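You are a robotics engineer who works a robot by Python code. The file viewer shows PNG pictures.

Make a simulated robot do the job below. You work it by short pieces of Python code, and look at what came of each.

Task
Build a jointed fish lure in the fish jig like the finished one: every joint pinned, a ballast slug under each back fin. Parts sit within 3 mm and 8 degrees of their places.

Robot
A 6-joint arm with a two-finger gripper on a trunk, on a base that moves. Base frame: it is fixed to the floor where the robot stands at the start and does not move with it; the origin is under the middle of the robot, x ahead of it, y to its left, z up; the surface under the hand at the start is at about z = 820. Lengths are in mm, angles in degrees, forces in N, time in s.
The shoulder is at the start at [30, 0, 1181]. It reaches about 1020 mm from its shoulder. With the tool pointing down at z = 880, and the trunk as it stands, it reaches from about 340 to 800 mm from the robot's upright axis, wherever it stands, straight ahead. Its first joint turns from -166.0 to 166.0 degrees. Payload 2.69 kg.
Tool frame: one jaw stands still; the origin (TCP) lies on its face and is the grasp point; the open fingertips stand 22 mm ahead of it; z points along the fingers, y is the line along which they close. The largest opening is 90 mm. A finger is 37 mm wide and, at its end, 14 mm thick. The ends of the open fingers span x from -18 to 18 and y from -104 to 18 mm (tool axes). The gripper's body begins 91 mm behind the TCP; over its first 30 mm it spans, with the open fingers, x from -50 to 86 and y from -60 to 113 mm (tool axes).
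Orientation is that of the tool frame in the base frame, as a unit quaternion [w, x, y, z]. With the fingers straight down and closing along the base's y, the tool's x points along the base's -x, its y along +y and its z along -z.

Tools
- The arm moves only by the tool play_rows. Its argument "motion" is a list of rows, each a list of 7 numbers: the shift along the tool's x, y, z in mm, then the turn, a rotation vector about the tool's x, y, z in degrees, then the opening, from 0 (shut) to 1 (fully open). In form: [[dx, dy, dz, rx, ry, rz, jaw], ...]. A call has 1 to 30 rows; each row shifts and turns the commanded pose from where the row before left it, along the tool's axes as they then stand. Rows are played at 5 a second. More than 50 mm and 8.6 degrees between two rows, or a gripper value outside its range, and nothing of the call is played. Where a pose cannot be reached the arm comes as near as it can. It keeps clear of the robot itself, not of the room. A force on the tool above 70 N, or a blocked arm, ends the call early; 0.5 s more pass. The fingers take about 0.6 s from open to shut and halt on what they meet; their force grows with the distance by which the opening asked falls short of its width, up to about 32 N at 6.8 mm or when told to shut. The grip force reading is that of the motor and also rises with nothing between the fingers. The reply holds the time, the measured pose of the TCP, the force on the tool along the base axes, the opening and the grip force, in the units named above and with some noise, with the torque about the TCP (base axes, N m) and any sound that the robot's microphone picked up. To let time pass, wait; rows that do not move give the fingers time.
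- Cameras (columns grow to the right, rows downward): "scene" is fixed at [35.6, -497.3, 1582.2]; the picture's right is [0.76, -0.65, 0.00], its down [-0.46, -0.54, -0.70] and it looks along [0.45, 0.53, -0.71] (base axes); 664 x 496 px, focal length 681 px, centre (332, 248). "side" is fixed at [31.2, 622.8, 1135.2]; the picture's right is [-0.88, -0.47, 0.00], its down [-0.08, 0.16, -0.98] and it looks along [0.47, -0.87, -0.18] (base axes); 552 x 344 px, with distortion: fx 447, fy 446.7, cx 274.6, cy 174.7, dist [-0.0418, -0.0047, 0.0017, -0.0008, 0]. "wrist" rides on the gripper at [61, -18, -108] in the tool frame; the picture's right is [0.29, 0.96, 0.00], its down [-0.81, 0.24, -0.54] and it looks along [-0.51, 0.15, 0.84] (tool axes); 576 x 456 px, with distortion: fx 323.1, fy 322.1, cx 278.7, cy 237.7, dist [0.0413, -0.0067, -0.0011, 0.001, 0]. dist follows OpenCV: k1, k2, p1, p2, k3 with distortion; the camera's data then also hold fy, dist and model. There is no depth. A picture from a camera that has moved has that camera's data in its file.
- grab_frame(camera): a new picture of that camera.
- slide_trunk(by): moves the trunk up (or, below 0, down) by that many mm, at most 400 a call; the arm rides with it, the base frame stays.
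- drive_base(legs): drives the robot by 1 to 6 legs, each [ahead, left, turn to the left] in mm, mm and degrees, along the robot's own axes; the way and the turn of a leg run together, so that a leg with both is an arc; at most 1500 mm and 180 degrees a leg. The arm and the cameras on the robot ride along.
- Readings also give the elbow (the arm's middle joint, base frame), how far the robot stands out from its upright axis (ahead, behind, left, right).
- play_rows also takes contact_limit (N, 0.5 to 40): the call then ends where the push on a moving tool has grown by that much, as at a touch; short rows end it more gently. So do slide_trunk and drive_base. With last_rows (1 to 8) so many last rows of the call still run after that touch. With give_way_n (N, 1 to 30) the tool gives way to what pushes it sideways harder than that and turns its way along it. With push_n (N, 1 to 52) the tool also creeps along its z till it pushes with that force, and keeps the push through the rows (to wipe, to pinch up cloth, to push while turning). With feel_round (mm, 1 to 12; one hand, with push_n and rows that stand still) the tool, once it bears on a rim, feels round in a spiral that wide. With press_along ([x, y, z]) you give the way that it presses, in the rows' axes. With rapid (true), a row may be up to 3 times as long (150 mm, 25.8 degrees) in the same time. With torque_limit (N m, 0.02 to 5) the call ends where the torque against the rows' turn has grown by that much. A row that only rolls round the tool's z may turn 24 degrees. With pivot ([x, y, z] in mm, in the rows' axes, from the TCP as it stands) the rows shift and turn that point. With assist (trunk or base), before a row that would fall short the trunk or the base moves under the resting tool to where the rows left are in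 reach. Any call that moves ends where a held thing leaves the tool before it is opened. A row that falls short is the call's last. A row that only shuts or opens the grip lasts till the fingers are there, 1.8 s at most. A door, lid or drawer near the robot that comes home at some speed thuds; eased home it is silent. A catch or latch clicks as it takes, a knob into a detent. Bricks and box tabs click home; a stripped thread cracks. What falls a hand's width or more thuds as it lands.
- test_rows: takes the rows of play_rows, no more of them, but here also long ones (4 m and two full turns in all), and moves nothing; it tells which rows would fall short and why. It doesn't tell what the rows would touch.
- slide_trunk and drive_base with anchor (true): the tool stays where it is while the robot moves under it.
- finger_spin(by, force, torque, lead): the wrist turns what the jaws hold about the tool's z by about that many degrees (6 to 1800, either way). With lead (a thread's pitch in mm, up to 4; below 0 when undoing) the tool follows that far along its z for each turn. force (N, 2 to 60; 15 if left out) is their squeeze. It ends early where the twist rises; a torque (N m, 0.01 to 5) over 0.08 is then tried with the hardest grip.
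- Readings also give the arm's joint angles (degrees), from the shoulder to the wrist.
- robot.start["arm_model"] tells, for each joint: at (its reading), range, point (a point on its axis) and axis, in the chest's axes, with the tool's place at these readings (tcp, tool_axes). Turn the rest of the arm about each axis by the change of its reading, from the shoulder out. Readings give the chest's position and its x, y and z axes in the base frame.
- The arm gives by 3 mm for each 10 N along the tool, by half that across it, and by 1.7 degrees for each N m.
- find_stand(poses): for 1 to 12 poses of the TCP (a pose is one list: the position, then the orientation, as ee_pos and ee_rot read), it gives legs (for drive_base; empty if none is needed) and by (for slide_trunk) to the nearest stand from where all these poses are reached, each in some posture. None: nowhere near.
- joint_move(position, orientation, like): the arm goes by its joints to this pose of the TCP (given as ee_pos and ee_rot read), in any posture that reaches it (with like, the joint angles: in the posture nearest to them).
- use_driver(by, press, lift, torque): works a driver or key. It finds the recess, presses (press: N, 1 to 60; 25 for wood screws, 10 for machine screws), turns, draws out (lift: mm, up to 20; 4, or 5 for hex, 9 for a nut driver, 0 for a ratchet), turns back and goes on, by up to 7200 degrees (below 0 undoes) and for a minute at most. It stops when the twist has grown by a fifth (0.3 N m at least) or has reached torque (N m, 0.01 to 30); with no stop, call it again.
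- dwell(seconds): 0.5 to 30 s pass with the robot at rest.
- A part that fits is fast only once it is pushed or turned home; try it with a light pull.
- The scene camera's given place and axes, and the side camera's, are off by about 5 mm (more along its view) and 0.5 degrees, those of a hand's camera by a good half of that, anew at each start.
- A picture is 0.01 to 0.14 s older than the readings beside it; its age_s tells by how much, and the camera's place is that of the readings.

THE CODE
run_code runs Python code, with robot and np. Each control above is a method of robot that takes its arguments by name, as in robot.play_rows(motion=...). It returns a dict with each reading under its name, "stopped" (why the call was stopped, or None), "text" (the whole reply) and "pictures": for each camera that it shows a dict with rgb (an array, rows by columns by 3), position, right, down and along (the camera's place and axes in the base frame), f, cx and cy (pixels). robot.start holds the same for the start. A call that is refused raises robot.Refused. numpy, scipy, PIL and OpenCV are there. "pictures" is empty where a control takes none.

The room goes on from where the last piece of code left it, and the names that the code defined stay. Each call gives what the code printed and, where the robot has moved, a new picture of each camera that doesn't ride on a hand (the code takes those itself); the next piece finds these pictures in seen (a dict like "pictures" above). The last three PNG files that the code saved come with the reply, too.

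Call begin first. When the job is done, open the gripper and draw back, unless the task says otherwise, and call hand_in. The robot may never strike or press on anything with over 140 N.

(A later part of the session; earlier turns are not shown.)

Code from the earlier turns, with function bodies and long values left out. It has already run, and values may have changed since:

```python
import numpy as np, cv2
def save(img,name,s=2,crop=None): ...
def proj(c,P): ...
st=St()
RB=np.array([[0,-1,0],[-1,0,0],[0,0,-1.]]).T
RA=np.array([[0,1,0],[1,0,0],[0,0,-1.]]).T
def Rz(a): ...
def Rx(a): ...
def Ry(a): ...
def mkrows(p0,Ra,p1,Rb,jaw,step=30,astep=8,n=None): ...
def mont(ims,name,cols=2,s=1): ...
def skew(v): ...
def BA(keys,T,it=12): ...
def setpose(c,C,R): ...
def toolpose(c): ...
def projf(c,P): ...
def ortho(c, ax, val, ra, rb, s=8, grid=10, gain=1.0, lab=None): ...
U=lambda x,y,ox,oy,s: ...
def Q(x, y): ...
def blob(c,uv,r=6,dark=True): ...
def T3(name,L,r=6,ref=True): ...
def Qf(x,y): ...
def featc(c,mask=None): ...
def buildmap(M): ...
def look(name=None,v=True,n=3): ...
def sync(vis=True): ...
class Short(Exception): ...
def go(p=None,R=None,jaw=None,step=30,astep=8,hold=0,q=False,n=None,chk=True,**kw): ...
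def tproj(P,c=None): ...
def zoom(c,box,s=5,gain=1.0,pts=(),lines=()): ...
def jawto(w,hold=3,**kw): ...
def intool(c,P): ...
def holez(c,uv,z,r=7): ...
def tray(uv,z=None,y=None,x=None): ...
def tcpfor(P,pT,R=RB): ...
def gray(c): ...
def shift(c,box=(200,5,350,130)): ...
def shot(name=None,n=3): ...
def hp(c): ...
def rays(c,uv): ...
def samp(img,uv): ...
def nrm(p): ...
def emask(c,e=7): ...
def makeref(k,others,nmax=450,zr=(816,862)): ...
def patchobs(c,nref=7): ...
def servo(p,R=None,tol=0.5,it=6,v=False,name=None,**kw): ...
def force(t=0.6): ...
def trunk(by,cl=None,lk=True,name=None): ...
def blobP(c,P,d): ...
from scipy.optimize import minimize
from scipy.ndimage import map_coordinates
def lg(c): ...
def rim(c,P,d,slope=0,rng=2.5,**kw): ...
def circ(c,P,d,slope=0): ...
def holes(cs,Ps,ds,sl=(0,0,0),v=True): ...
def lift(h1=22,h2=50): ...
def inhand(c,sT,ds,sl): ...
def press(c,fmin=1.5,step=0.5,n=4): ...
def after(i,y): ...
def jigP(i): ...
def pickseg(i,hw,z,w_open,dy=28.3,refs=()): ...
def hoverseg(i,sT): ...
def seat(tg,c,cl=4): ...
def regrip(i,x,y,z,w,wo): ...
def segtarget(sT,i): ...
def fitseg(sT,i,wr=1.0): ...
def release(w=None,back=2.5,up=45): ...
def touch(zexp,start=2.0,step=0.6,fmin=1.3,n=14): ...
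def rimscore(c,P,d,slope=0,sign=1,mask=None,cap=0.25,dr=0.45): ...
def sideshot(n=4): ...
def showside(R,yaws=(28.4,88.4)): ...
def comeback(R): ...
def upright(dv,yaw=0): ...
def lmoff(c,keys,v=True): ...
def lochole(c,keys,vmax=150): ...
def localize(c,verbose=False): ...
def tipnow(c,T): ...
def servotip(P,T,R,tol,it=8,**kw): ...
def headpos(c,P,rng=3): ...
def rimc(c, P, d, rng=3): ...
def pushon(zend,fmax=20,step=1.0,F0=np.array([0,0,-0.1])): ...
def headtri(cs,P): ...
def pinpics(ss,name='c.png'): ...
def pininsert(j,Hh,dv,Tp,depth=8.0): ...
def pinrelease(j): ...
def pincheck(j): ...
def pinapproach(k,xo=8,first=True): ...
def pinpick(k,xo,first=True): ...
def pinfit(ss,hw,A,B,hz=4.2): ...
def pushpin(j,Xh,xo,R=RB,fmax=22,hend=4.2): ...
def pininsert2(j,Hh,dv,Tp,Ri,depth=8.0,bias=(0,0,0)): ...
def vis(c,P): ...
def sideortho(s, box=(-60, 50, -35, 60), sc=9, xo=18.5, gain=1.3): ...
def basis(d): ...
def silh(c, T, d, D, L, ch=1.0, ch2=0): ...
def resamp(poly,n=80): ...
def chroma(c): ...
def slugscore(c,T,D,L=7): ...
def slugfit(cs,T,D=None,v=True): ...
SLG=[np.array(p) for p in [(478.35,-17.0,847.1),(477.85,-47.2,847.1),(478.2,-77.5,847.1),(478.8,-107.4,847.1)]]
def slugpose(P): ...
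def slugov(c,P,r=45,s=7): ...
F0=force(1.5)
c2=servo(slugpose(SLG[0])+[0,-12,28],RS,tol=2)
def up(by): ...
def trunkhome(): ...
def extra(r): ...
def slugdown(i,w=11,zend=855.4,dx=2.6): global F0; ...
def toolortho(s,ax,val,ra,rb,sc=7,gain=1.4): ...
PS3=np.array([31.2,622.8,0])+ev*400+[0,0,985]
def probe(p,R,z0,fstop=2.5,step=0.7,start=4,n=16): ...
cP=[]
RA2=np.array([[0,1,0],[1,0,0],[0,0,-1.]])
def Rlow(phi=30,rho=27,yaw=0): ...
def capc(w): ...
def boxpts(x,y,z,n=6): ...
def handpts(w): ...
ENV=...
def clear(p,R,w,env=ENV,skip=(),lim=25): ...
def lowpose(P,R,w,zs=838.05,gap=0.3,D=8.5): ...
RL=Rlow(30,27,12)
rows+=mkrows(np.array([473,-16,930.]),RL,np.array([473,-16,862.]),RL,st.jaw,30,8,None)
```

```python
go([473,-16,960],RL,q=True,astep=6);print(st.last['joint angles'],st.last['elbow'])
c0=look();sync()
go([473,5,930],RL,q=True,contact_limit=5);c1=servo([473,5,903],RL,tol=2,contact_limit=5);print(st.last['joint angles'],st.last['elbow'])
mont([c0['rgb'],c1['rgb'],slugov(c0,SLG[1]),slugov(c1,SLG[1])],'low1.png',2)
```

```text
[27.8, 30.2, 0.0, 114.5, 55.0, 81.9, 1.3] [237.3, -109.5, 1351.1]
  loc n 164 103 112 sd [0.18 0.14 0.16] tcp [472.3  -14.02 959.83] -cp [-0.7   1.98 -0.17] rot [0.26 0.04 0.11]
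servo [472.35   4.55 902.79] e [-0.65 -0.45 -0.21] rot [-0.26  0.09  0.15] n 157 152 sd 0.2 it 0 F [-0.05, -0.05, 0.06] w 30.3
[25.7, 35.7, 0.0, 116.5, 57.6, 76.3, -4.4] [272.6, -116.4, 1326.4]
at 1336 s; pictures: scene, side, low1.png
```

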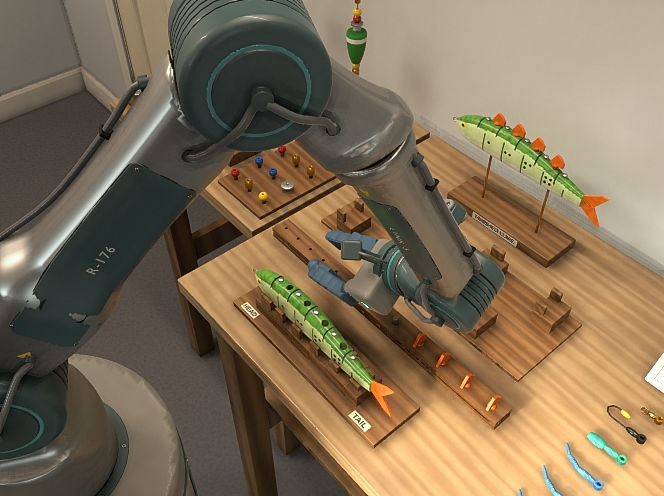

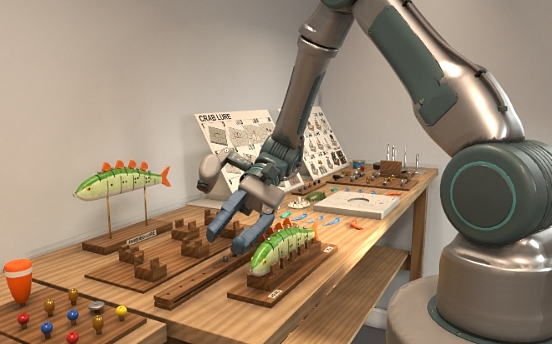

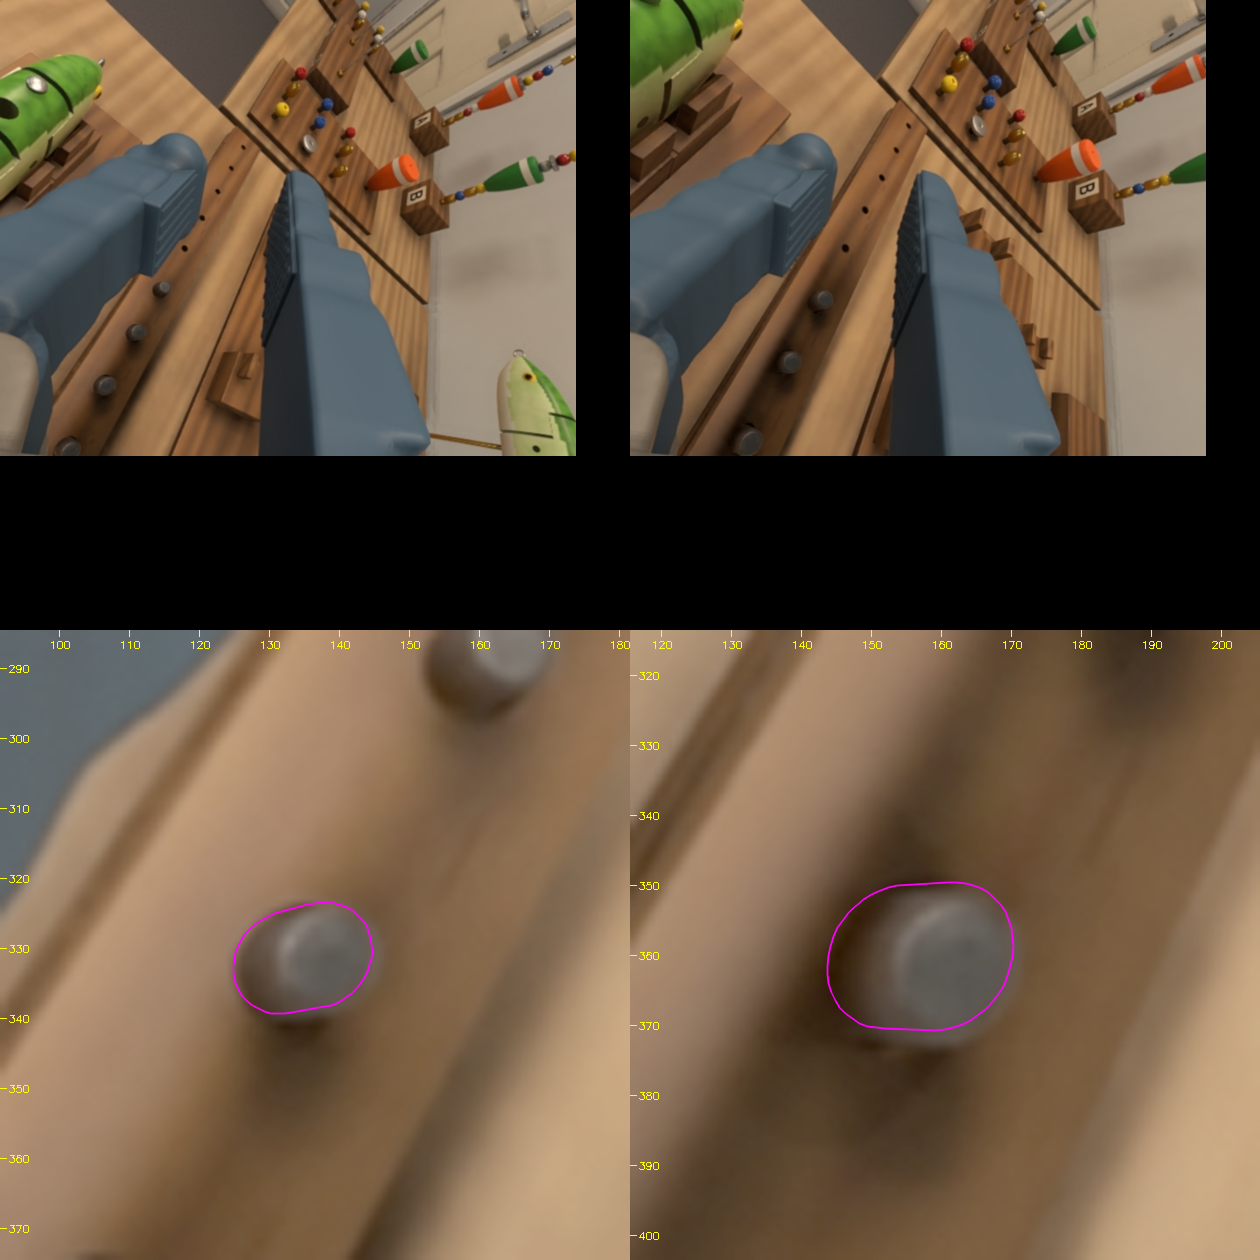

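```python
ENV['slugs']=((473,484),(-113,-12),847.5)
t,rp,hc=lowpose(np.array([478.2,33,0]),RL,7.5);print(t,clear(t,RL,7.5,lim=15))
for w in (7.5,4.0):
    jawto(w+5,hold=2,q=True);jawto(w,q=True);probe(t[:2],RL,862.3,start=3,step=0.6);go(st.cp+[0,0,8],q=True)
c=look();save(c['rgb'],'low2.png')
```

```text
[473.57  34.21 862.27] [('fixed', 'strip', 0.8), ('fixedback', 'strip', 8.6), ('moving', 'table', 11.8), ('moving', 'strip', -0.3), ('moving', 'jigblk', 11.7), ('motor', 'jigblk', 11.7), ('motor', 'fish', 13.2), ('box', 'slugs', 8.2)]
servo [473.77  33.75 863.91] e [ 0.2  -0.46 -1.39] rot [-0.11  0.24  0.11] n 130 125 sd 0.18 it 0 F [0.14, -0.27, -0.52] w 6.9
[[863.91, -0.11, -0.39, 6.9, 473.8], [862.78, -0.18, 0.06, 6.9, 473.29], [862.73, 0.03, -0.2, 6.9, 473.33], [862.58, 2.79, -1.25, 6.5, 473.02]] g [-0.77 -0.45  0.45] T [ 0.01  0.04 -0.01]
servo [473.36  34.5  864.86] e [-0.21  0.3  -0.44] rot [-0.06  0.31  0.15] n 117 121 sd 0.18 it 0 F [0.16, 0.15, -0.02] w 3.4
[[863.78, 0.45, 0.17, 3.4, 473.55], [862.84, 0.07, 0.12, 3.4, 472.73], [862.78, 0.27, 0.21, 3.4, 472.75], [862.5, 3.09, -1.01, 3.4, 472.55]] g [-0.77 -0.45  0.45] T [-0.01  0.06  0.  ]
  loc n 138 125 160 sd [0.15 0.19 0.16] tcp [473.36  34.1  872.91] -cp [-0.1  -0.25 -0.17] rot [-0.19  0.31  0.23]
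at 1359 s; pictures: scene, side, low2.png
```

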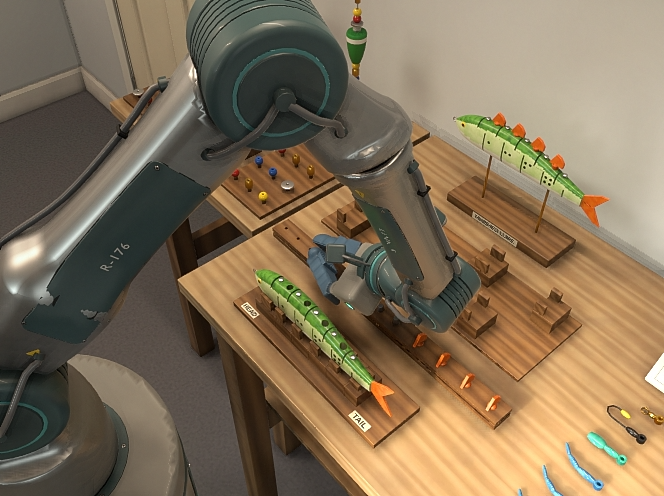

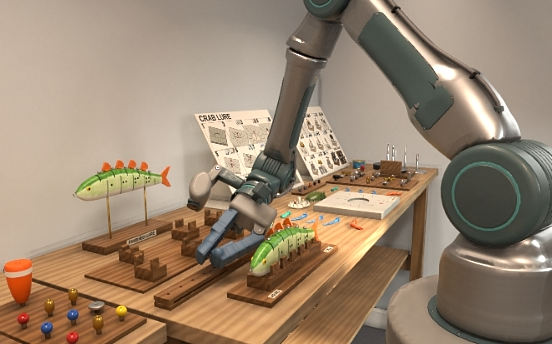

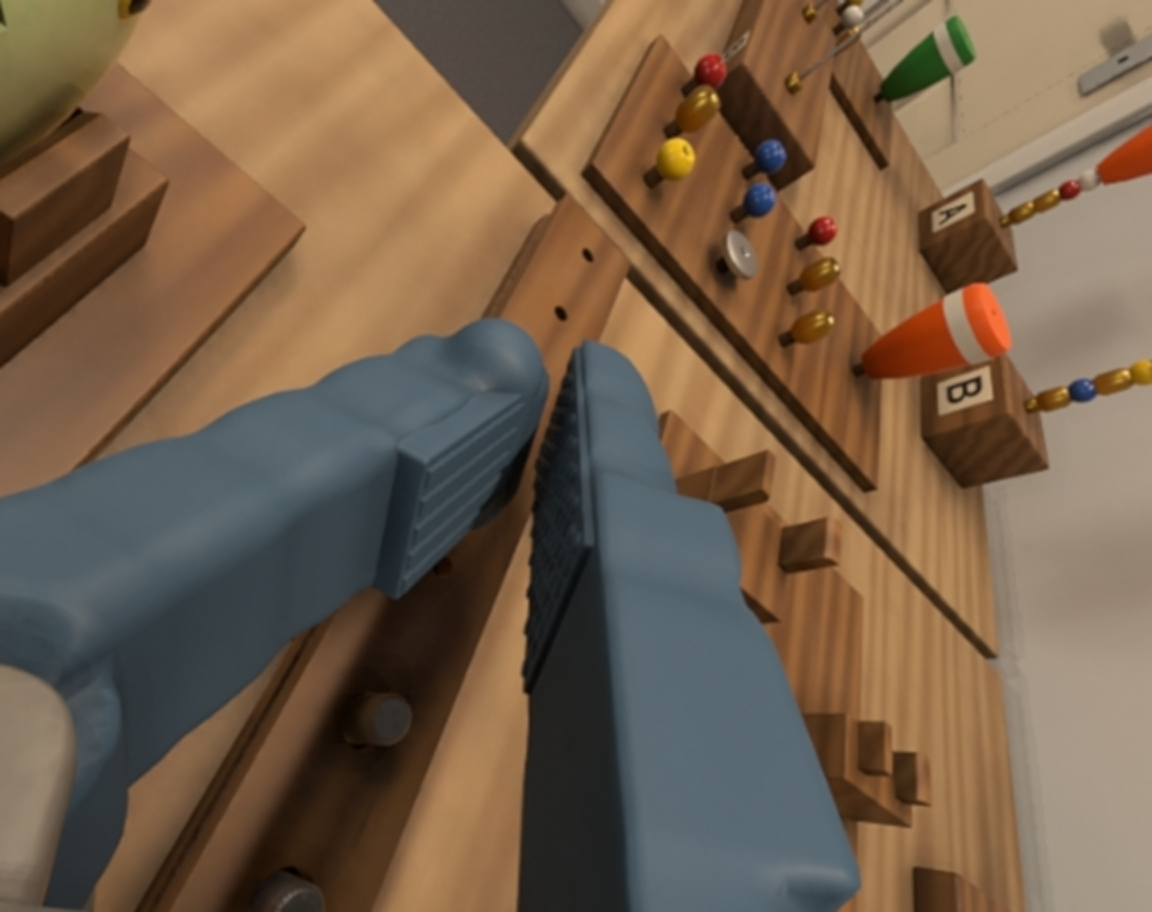

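```python
def slugdown2(P,R,w=7.9,zend=862.1,gap=0.35):
    global F0
    t,rp,hc=lowpose(P,R,w,gap=gap);print('target',t,clear(t,R,w,skip=('slugs',),lim=10))
    go([st.cp[0],st.cp[1],max(st.cp[2],t[2]+22)],q=True);jawto(w+6,hold=2,q=True);jawto(w,q=True);go(t+[0,0,22],R,q=True)
    c=servo(t+[0,0,12.5],R,tol=(0.4,0.8,0.9),contact_limit=4)
    F0=force(1.5);z=np.mean([c['tcp'][2],look(v=False)['tcp'][2]]);log=[c]
    while z>zend-1.0:
        step=2.5 if z>zend+4 else (1.2 if z>zend+2 else 0.6);up(-step);z-=step;F=force(0.6)-F0;c=look(v=False);log.append(c)
        print('  cmd',round(z,2),c['tcp']-t,F,st.last['gripper_width'])
        if np.linalg.norm(F)>1.6: break
    return log
SH=[np.array(p) for p in [(478.2,-17.2,847.2),(478.4,-47.2,847.2),(478.6,-77.4,847.2),(478.9,-107.4,847.2)]]
log=slugdown2(SH[0],RL)
mont([slugov(c,SH[0]) for c in (log[0],log[2],log[-3],log[-1])],'low3.png',2)
```

```text
target [473.87 -16.05 862.51] [('fixed', 'strip', 1.0), ('fixedback', 'strip', 8.9), ('moving', 'strip', -0.3)]
servo [473.93 -15.61 875.28] e [0.06 0.44 0.26] rot [-0.08  0.44  0.13] n 150 119 sd 0.18 it 0 F [0.49, -0.06, 0.39] w 8.8
  cmd 872.71 [0.15 0.15 9.59] [ 0.06 -0.47  0.28] 8.8
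  cmd 870.21 [-0.46  0.69  7.39] [0.57 0.21 0.01] 8.8
  cmd 867.71 [-0.29  0.69  4.7 ] [ 0.17 -0.22 -0.13] 8.8
  cmd 865.21 [-0.19  0.35  2.61] [-0.33 -0.04  0.12] 8.8
  cmd 864.01 [-0.1  -0.03  1.67] [ 0.38 -0.2  -0.08] 8.8
  cmd 863.41 [-0.08  1.23  0.39] [0.1  0.41 0.14] 8.8
  cmd 862.81 [-0.14  1.03  0.25] [-0.25  0.38  0.51] 8.8
  cmd 862.21 [-0.2   1.02 -0.01] [-0.84  0.75  3.41] 8.4
at 1375 s; pictures: scene, side, low3.png
```

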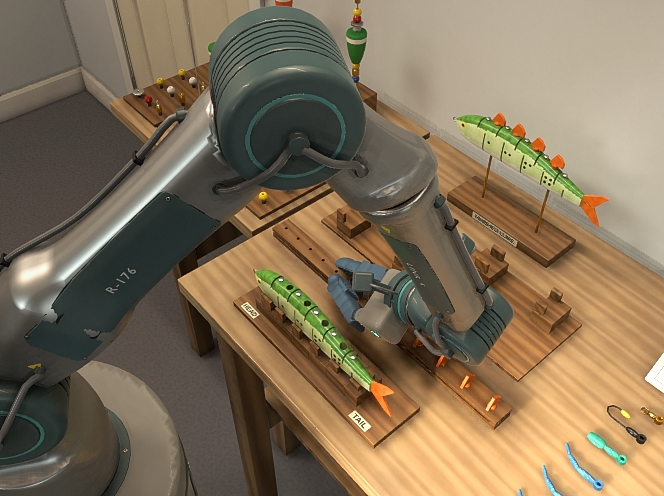

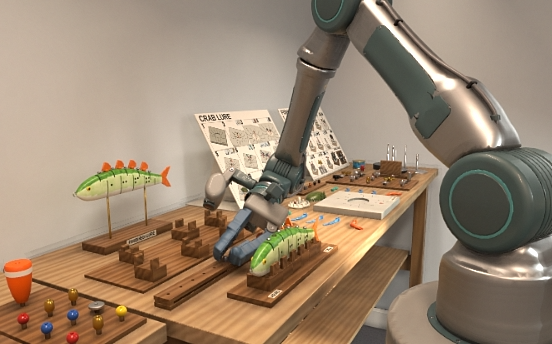

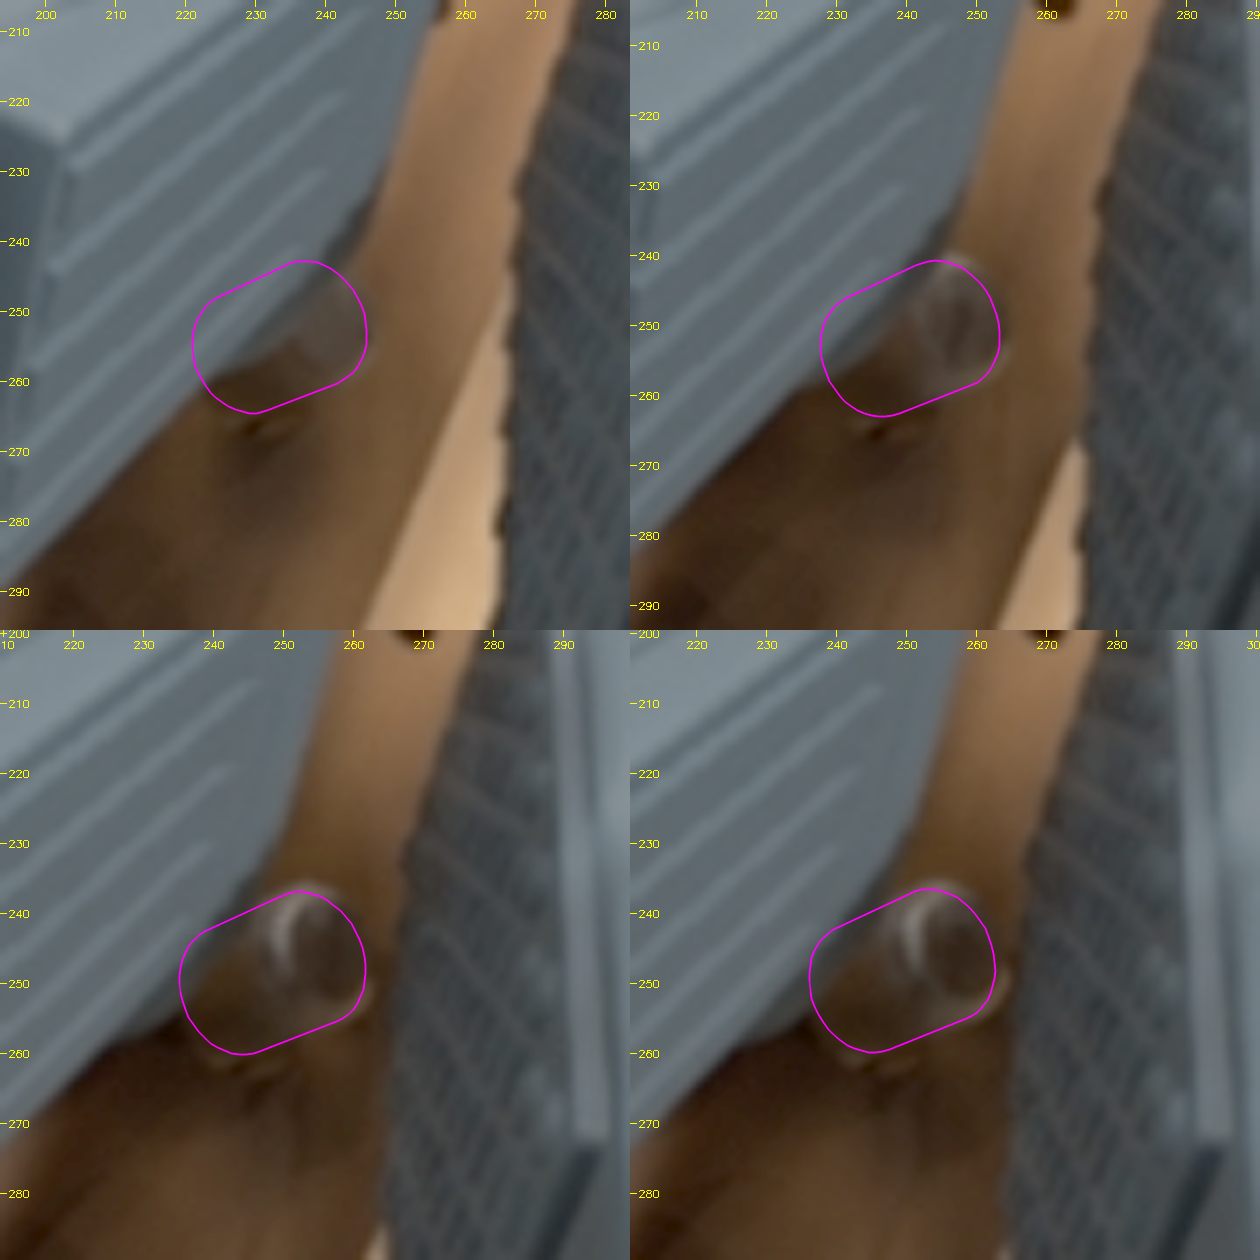

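```python
ca=log[-1]
jawto(4.3,hold=5,q=True);F=force(1.0)-F0;cb=look(v=False);print(cb['tcp'],F,st.last['wrist_torque'],st.last['gripper_width'],st.last['grip_force'])
F=force(3.0)-F0;cc=look(v=False);print(cc['tcp'],F,st.last['wrist_torque'],st.last['gripper_width'],st.last['grip_force'])
mont([zoom(c,(215,205,295,285),8,1.8,lines=[np.vstack([silh(c,SH[0],[0,0,-1],8.5,9)[0]]*2)]) for c in (ca,cb,cc)],'low4.png',3)
```

```text
[473.49 -15.34 862.89] [-1.51  0.38  3.57] [0.01, -0.03, -0.01] 0.2 1.3
[473.59 -15.3  862.87] [-0.88  0.58  3.51] [0.01, 0.0, 0.01] 0.2 2.0
at 1381 s; pictures: scene, side, low4.png
```

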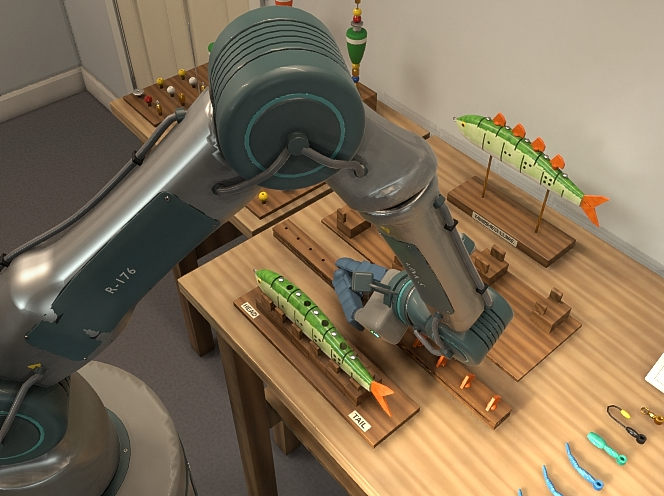

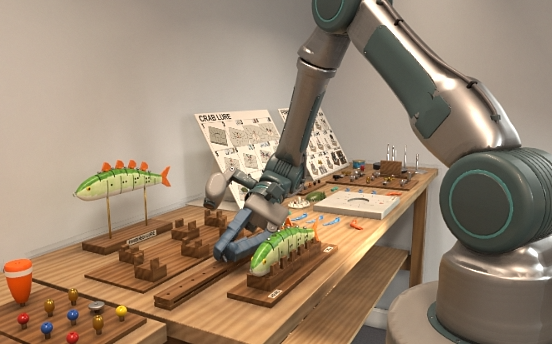

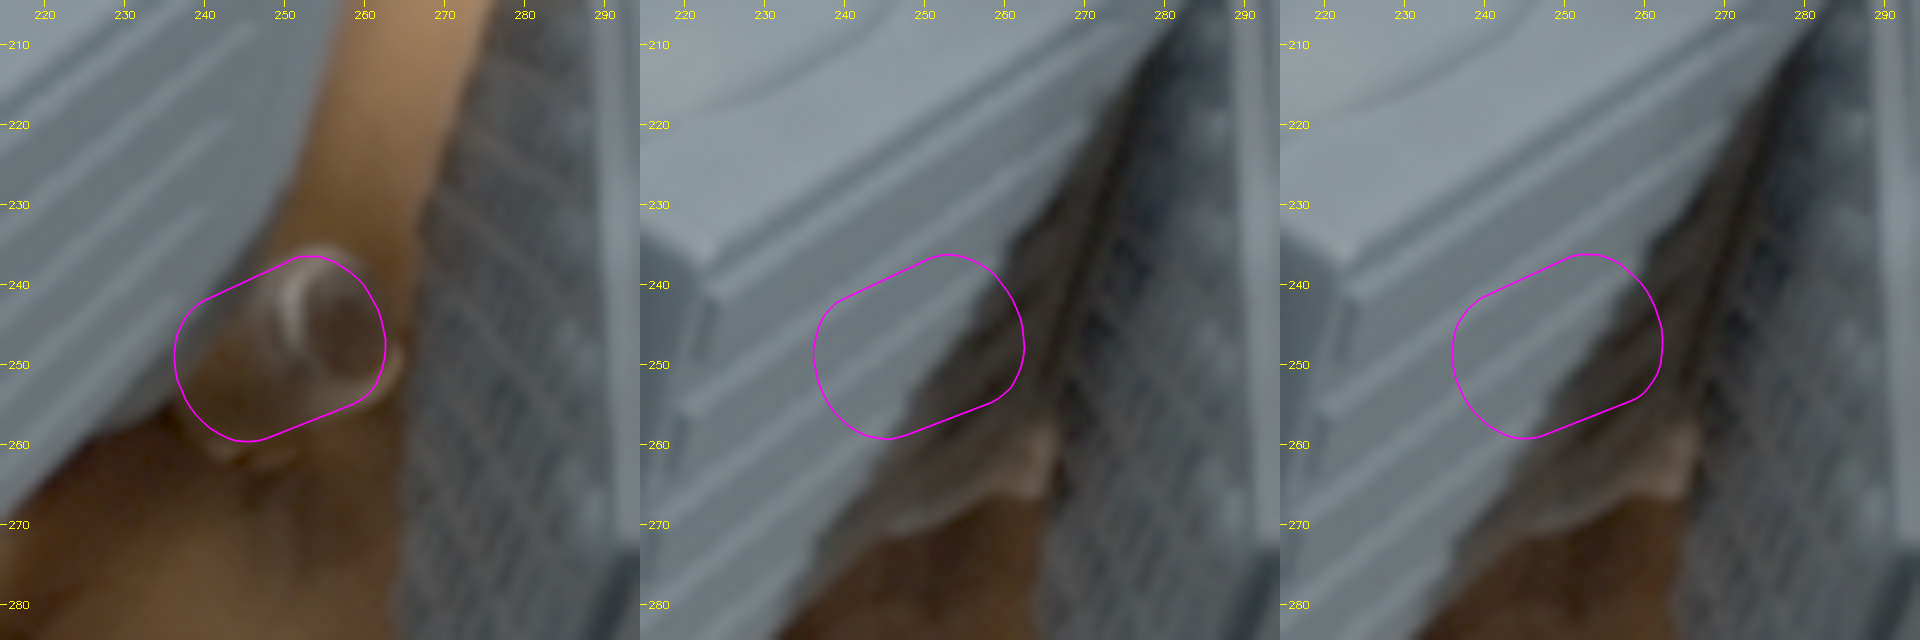

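```python
print(st.last['text'])
c0=cc
up(3);print(force(0.6)-F0,st.last['gripper_width'],extra(st.last));c1=look(v=False)
up(12);print(force(0.6)-F0,st.last['gripper_width'],extra(st.last));c2=look(v=False)
mont([zoom(c,(130,150,330,400),3,1.8,lines=[np.vstack([silh(c,SH[0],[0,0,-1],8.5,9)[0]]*2)]) for c in (c0,c1,c2)],'low5.png',3)
```

```text
time_s: 1381.1
ee_pos: [474.0, -16.6, 863.2]
ee_rot: [-0.252, 0.44, 0.728, 0.461]
contact_force: [-1.9, 0.9, 4.4]
mean force: [-1.07, 0.64, 3.47]
wrist_torque: [0.01, 0.0, 0.01]
gripper_width: 0.2
grip_force: 2.0
joint angles: [27.8, 40.2, 0.0, 114.3, 56.4, 76.0, -6.7]
elbow: [290.4, -134.7, 1291.7]
trunk travel left (down, up): [-77.0, 463.0]
robot x, y, heading: [-3.1, 3.7, 0.2]
stands out: [595.0, 270.0, 270.0, 286.0]
chest position: [2.4, -1.3, 1009.6]
chest axes: [[1.0, 0.0, -0.0025], [0.0, 1.0, 0.0011], [0.0025, -0.0011, 1.0]]
stops so far: 1, the hardest at 81 N
up stopped the held thing left the tool; the commanded pose is now the measured one
Traceback (most recent call last):
  File "code115", line 3, in <module>
    up(3);print(force(0.6)-F0,st.last['gripper_width'],extra(st.last));c1=look(v=False)
    ~~^^^
  File "code102", line 6, in up
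    print('up stopped',r['stopped']);sync();raise Short('trunk')
                                            ^^^^^^^^^^^^^^^^^^^^
Short: trunk
at 1382 s; pictures: scene, side
```

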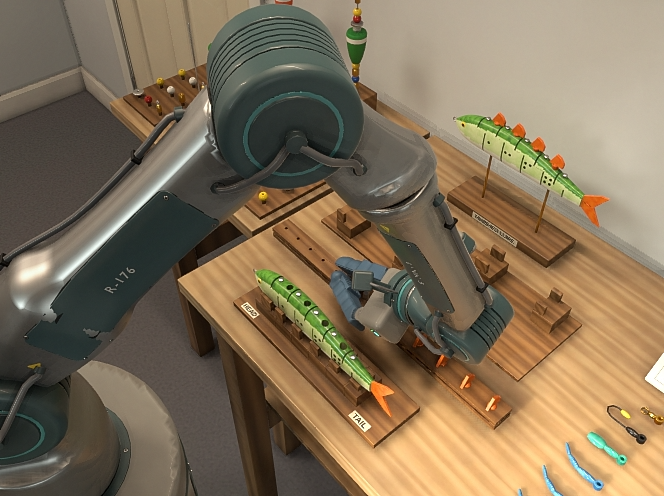

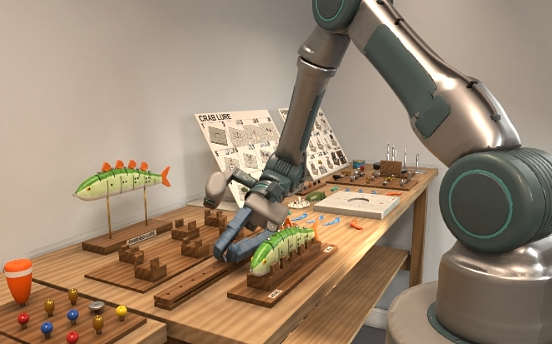

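```python
print(force(0.6)-F0,st.last['gripper_width'],extra(st.last));c1=look()
up(12);print(force(0.6)-F0,st.last['gripper_width'],extra(st.last));c2=look()
mont([zoom(c,(130,150,330,400),3,1.8,lines=[np.vstack([silh(c,SH[0],[0,0,-1],8.5,9)[0]]*2)]) for c in (c0,c1,c2)],'low5.png',3)
```

```text
[-0.23 -0.01 -0.15] 3.5 []
  loc n 127 124 177 sd [0.14 0.16 0.14] tcp [473.68 -15.63 864.84] -cp [ 0.11 -0.    0.06] rot [-0.01 -0.    0.01]
[-0.01  0.12 -0.2 ] 3.5 []
  loc n 148 128 179 sd [0.14 0.18 0.14] tcp [473.86 -16.16 876.55] -cp [ 0.29 -0.53 -0.24] rot [-0.01  0.03 -0.01]
at 1384 s; pictures: scene, side, low5.png
```

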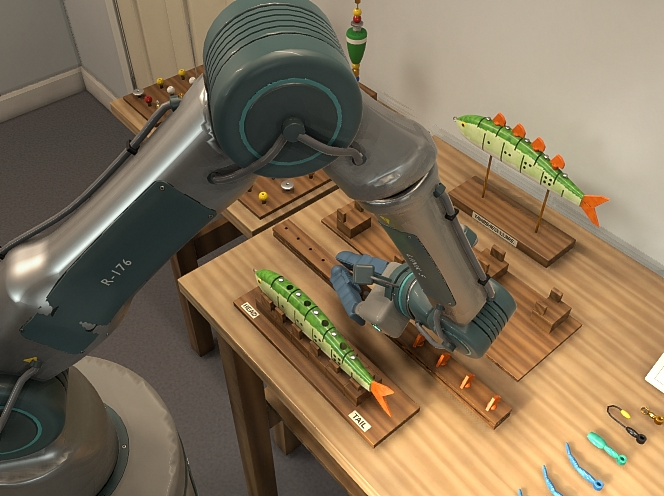

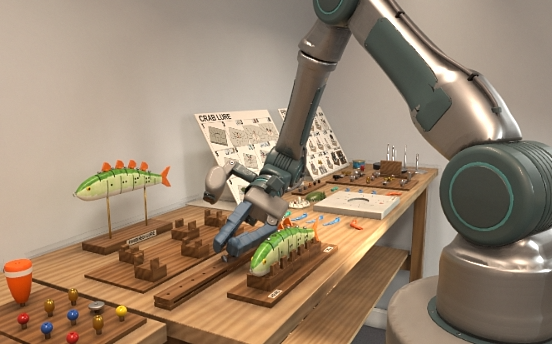

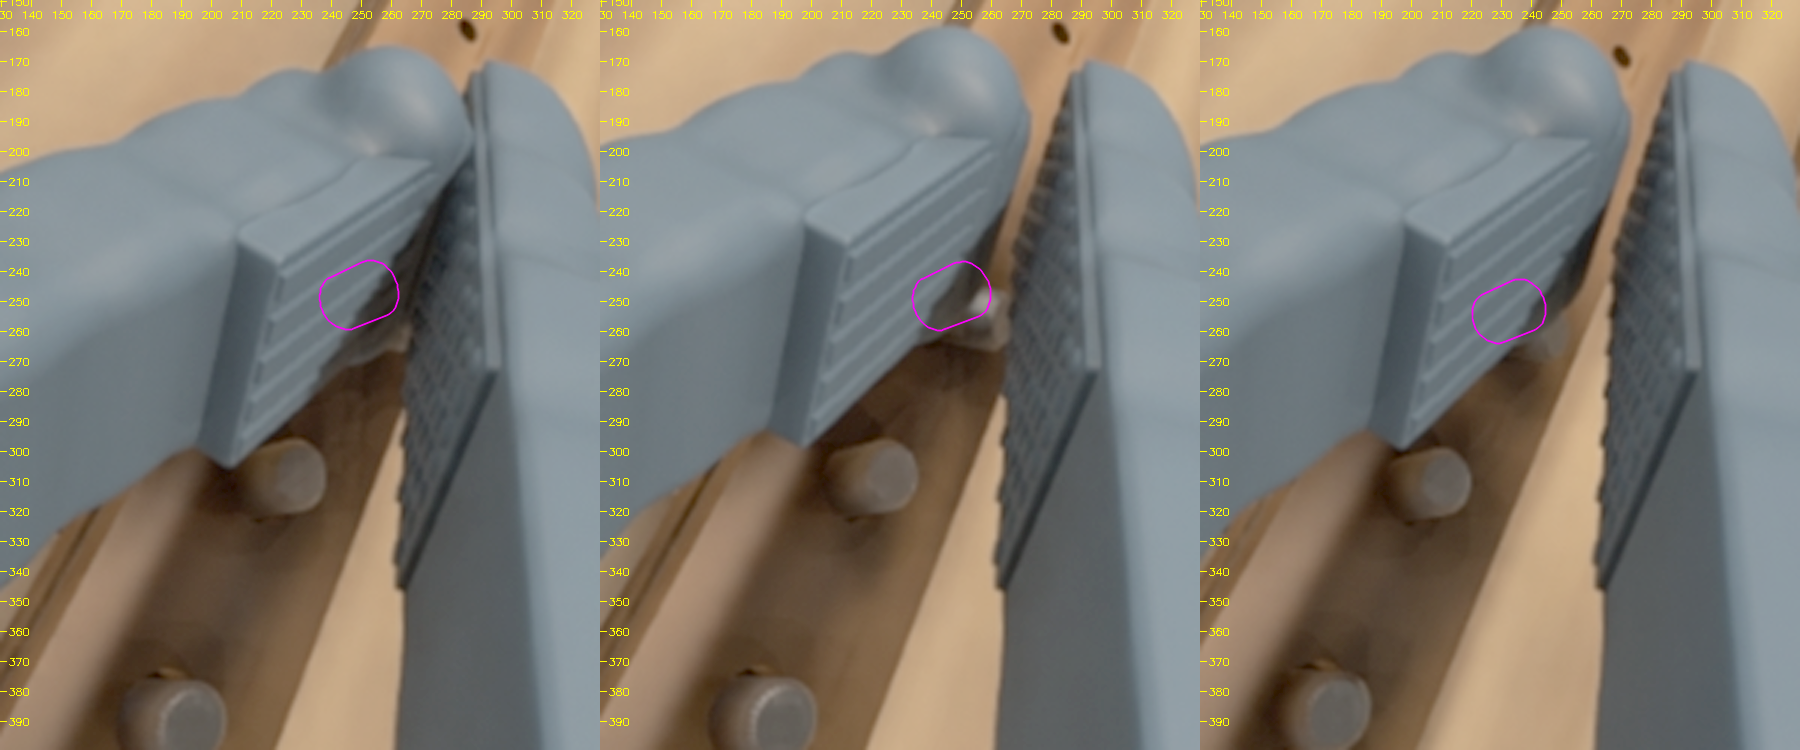

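```python
up(15);sync();jawto(35,q=True)
cs=[servo(p,RL,tol=3) for p in [(485,-15,892),(485,20,892),(485,55,895)]]
def slugov2(c,P,r=25,s=12):
    uv=proj(c,P)[0];return zoom(c,tuple(np.r_[uv-r,uv+r].astype(int)),s,1.7,lines=[np.vstack([silh(c,P,[0,0,-1],8.5,P[2]-838)[0]]*2)])
mont([slugov2(c,SH[0]) for c in cs]+[slugov2(c,SH[1]) for c in cs[:2]],'low6.png',3)
```

```text
servo [485.03 -14.7  892.37] e [0.03 0.3  0.37] rot [ 0.02 -0.28  0.07] n 138 132 sd 0.19 it 0 F [0.57, 0.34, 0.39] w 34.8
servo [485.18  19.2  893.01] e [ 0.18 -0.8   1.01] rot [ 0.   -0.29 -0.06] n 143 142 sd 0.19 it 0 F [0.29, 0.71, 0.02] w 34.8
servo [485.28  55.56 894.81] e [ 0.28  0.56 -0.19] rot [-0.01 -0.24  0.01] n 143 144 sd 0.19 it 0 F [-0.03, 0.56, -0.3] w 34.8
at 1389 s; pictures: scene, side, low6.png
```

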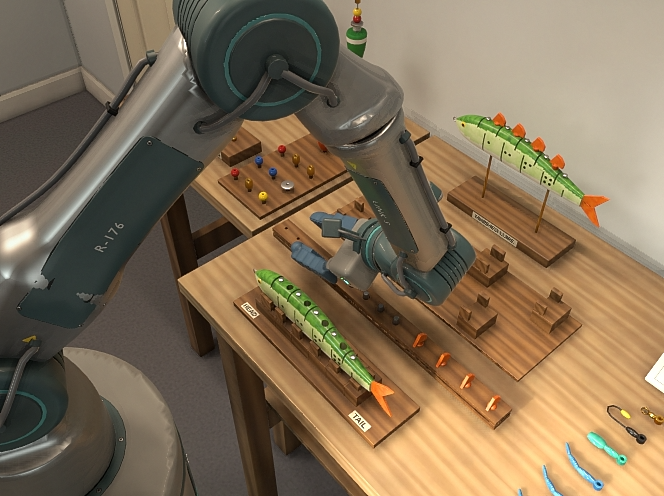

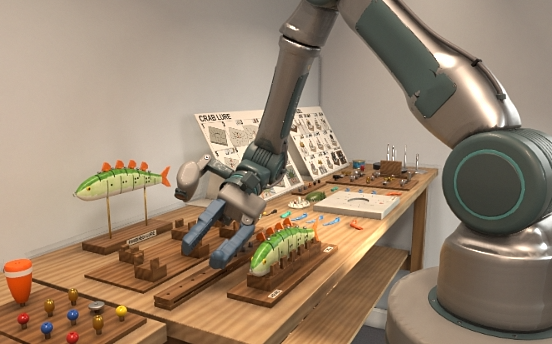

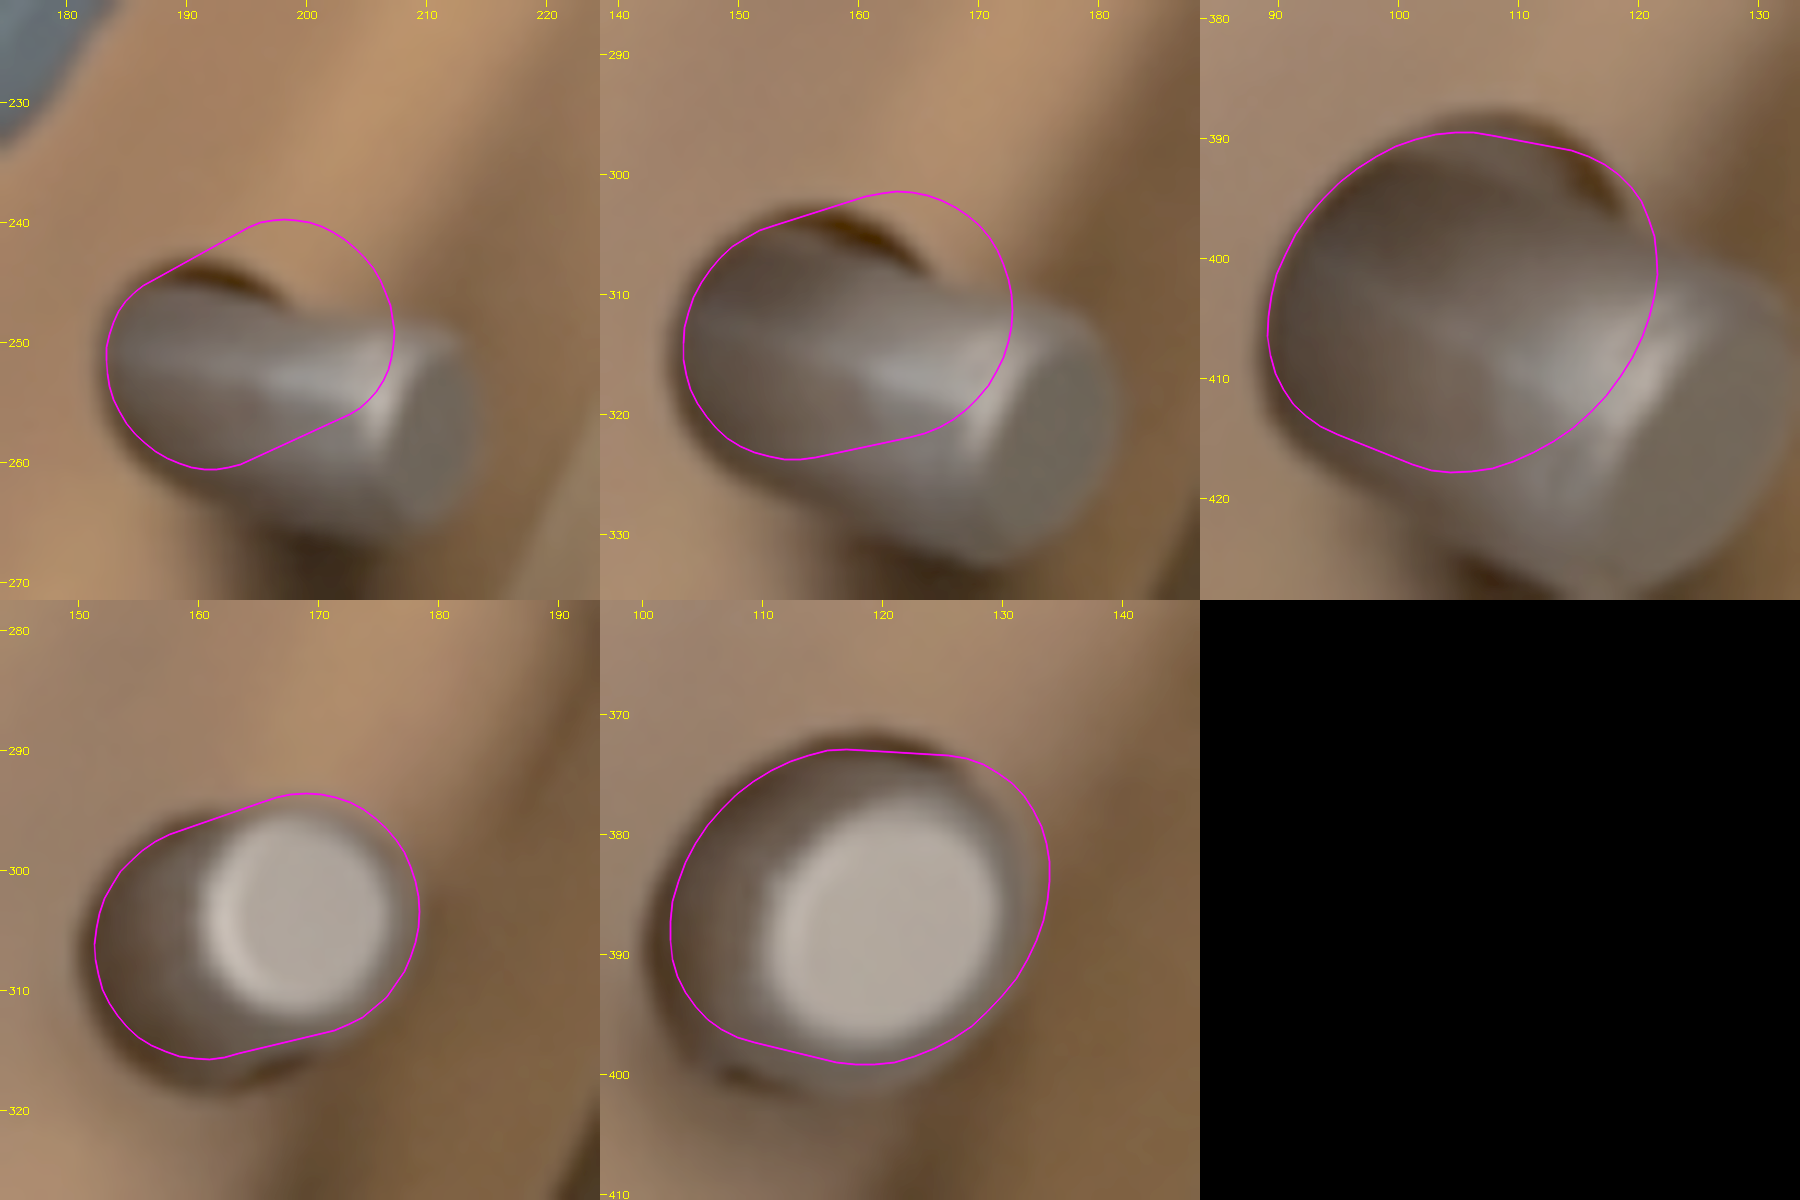

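```python
csL=cs
go([480,20,960],q=True);go([490,0,960],RA2,q=True,astep=6);sync();jawto(60,q=True)
csA=[servo(p,RA2,tol=3) for p in [(497,-50,888),(497,-10,888),(497,30,888),(515,-20,888)]]
go([500,-10,920],q=True)
def tiltfit(cs,T,d,D=8.5,L=9):
    def sc(c,T,d):
        poly,_=silh(c,T,d,D,L);p,nr=resamp(poly);dn=projf(c,np.array([T,T+5*d]));dv=dn[1]-dn[0]
        w=((nr@dv/np.linalg.norm(dv))<0.25)*1.0 if np.linalg.norm(dv)>1 else np.ones(len(p))
        g=lambda q:map_coordinates(chroma(c),[q[:,1],q[:,0]],order=1)
        return ((g(p+nr*0.8)-g(p-nr*0.8))*w).sum()/w.sum()
    dv=lambda x:(lambda v:v/np.linalg.norm(v))(d+[x[3]*.1,x[4]*.1,0])
    o=minimize(lambda x:-np.mean([sc(c,T+x[:3],dv(x)) for c in cs]),np.zeros(5),method='Nelder-Mead',options=dict(xatol=.01,fatol=1e-6,initial_simplex=np.vstack([np.zeros(5),np.eye(5)*.7])))
    return T+o.x[:3],dv(o.x),-o.fun
T1,d1=np.array([482,-20.5,847.]),np.array([-.35,.35,-.87])
for i in range(2): T1,d1,s_=tiltfit(csL+csA,T1,d1);print(T1,d1,np.degrees(np.arccos(-d1[2])),s_)
def slugov3(c,T,d,r=25,s=9,L=9):
    uv=proj(c,T+d*4)[0];return zoom(c,tuple(np.r_[uv-r,uv+r].astype(int)),s,1.7,lines=[np.vstack([silh(c,T,d,8.5,L)[0]]*2)])
mont([slugov3(c,T1,d1) for c in csL+csA],'tilt1.png',4)
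```

```text
servo [496.18 -51.97 888.41] e [-0.82 -1.97  0.41] rot [0.1  0.14 0.03] n 8 18 sd 0.26 it 0 F [0.2, -0.41, -0.11] w 59.5
servo [495.38  -8.11 888.09] e [-1.62  1.89  0.09] rot [-0.17  0.11 -0.05] n 20 17 sd 0.19 it 0 F [0.08, 0.62, -0.09] w 59.5
servo [495.52  29.07 887.75] e [-1.48 -0.93 -0.25] rot [-0.14  0.07 -0.09] n 31 11 sd 0.25 it 0 F [-0.17, 1.29, 0.25] w 59.5
servo [515.07 -19.23 888.9 ] e [0.07 0.77 0.9 ] rot [ 0.03  0.12 -0.03] n 30 13 sd 0.2 it 0 F [0.05, -0.82, -0.02] w 59.5
[484.43 -19.05 848.29] [-0.37  0.1  -0.92] 22.725611812370353 0.17553817949631587
[484.32 -18.95 848.39] [-0.35  0.07 -0.94] 20.73326708542889 0.1768139659746364
at 1399 s; pictures: scene, side, tilt1.png
```

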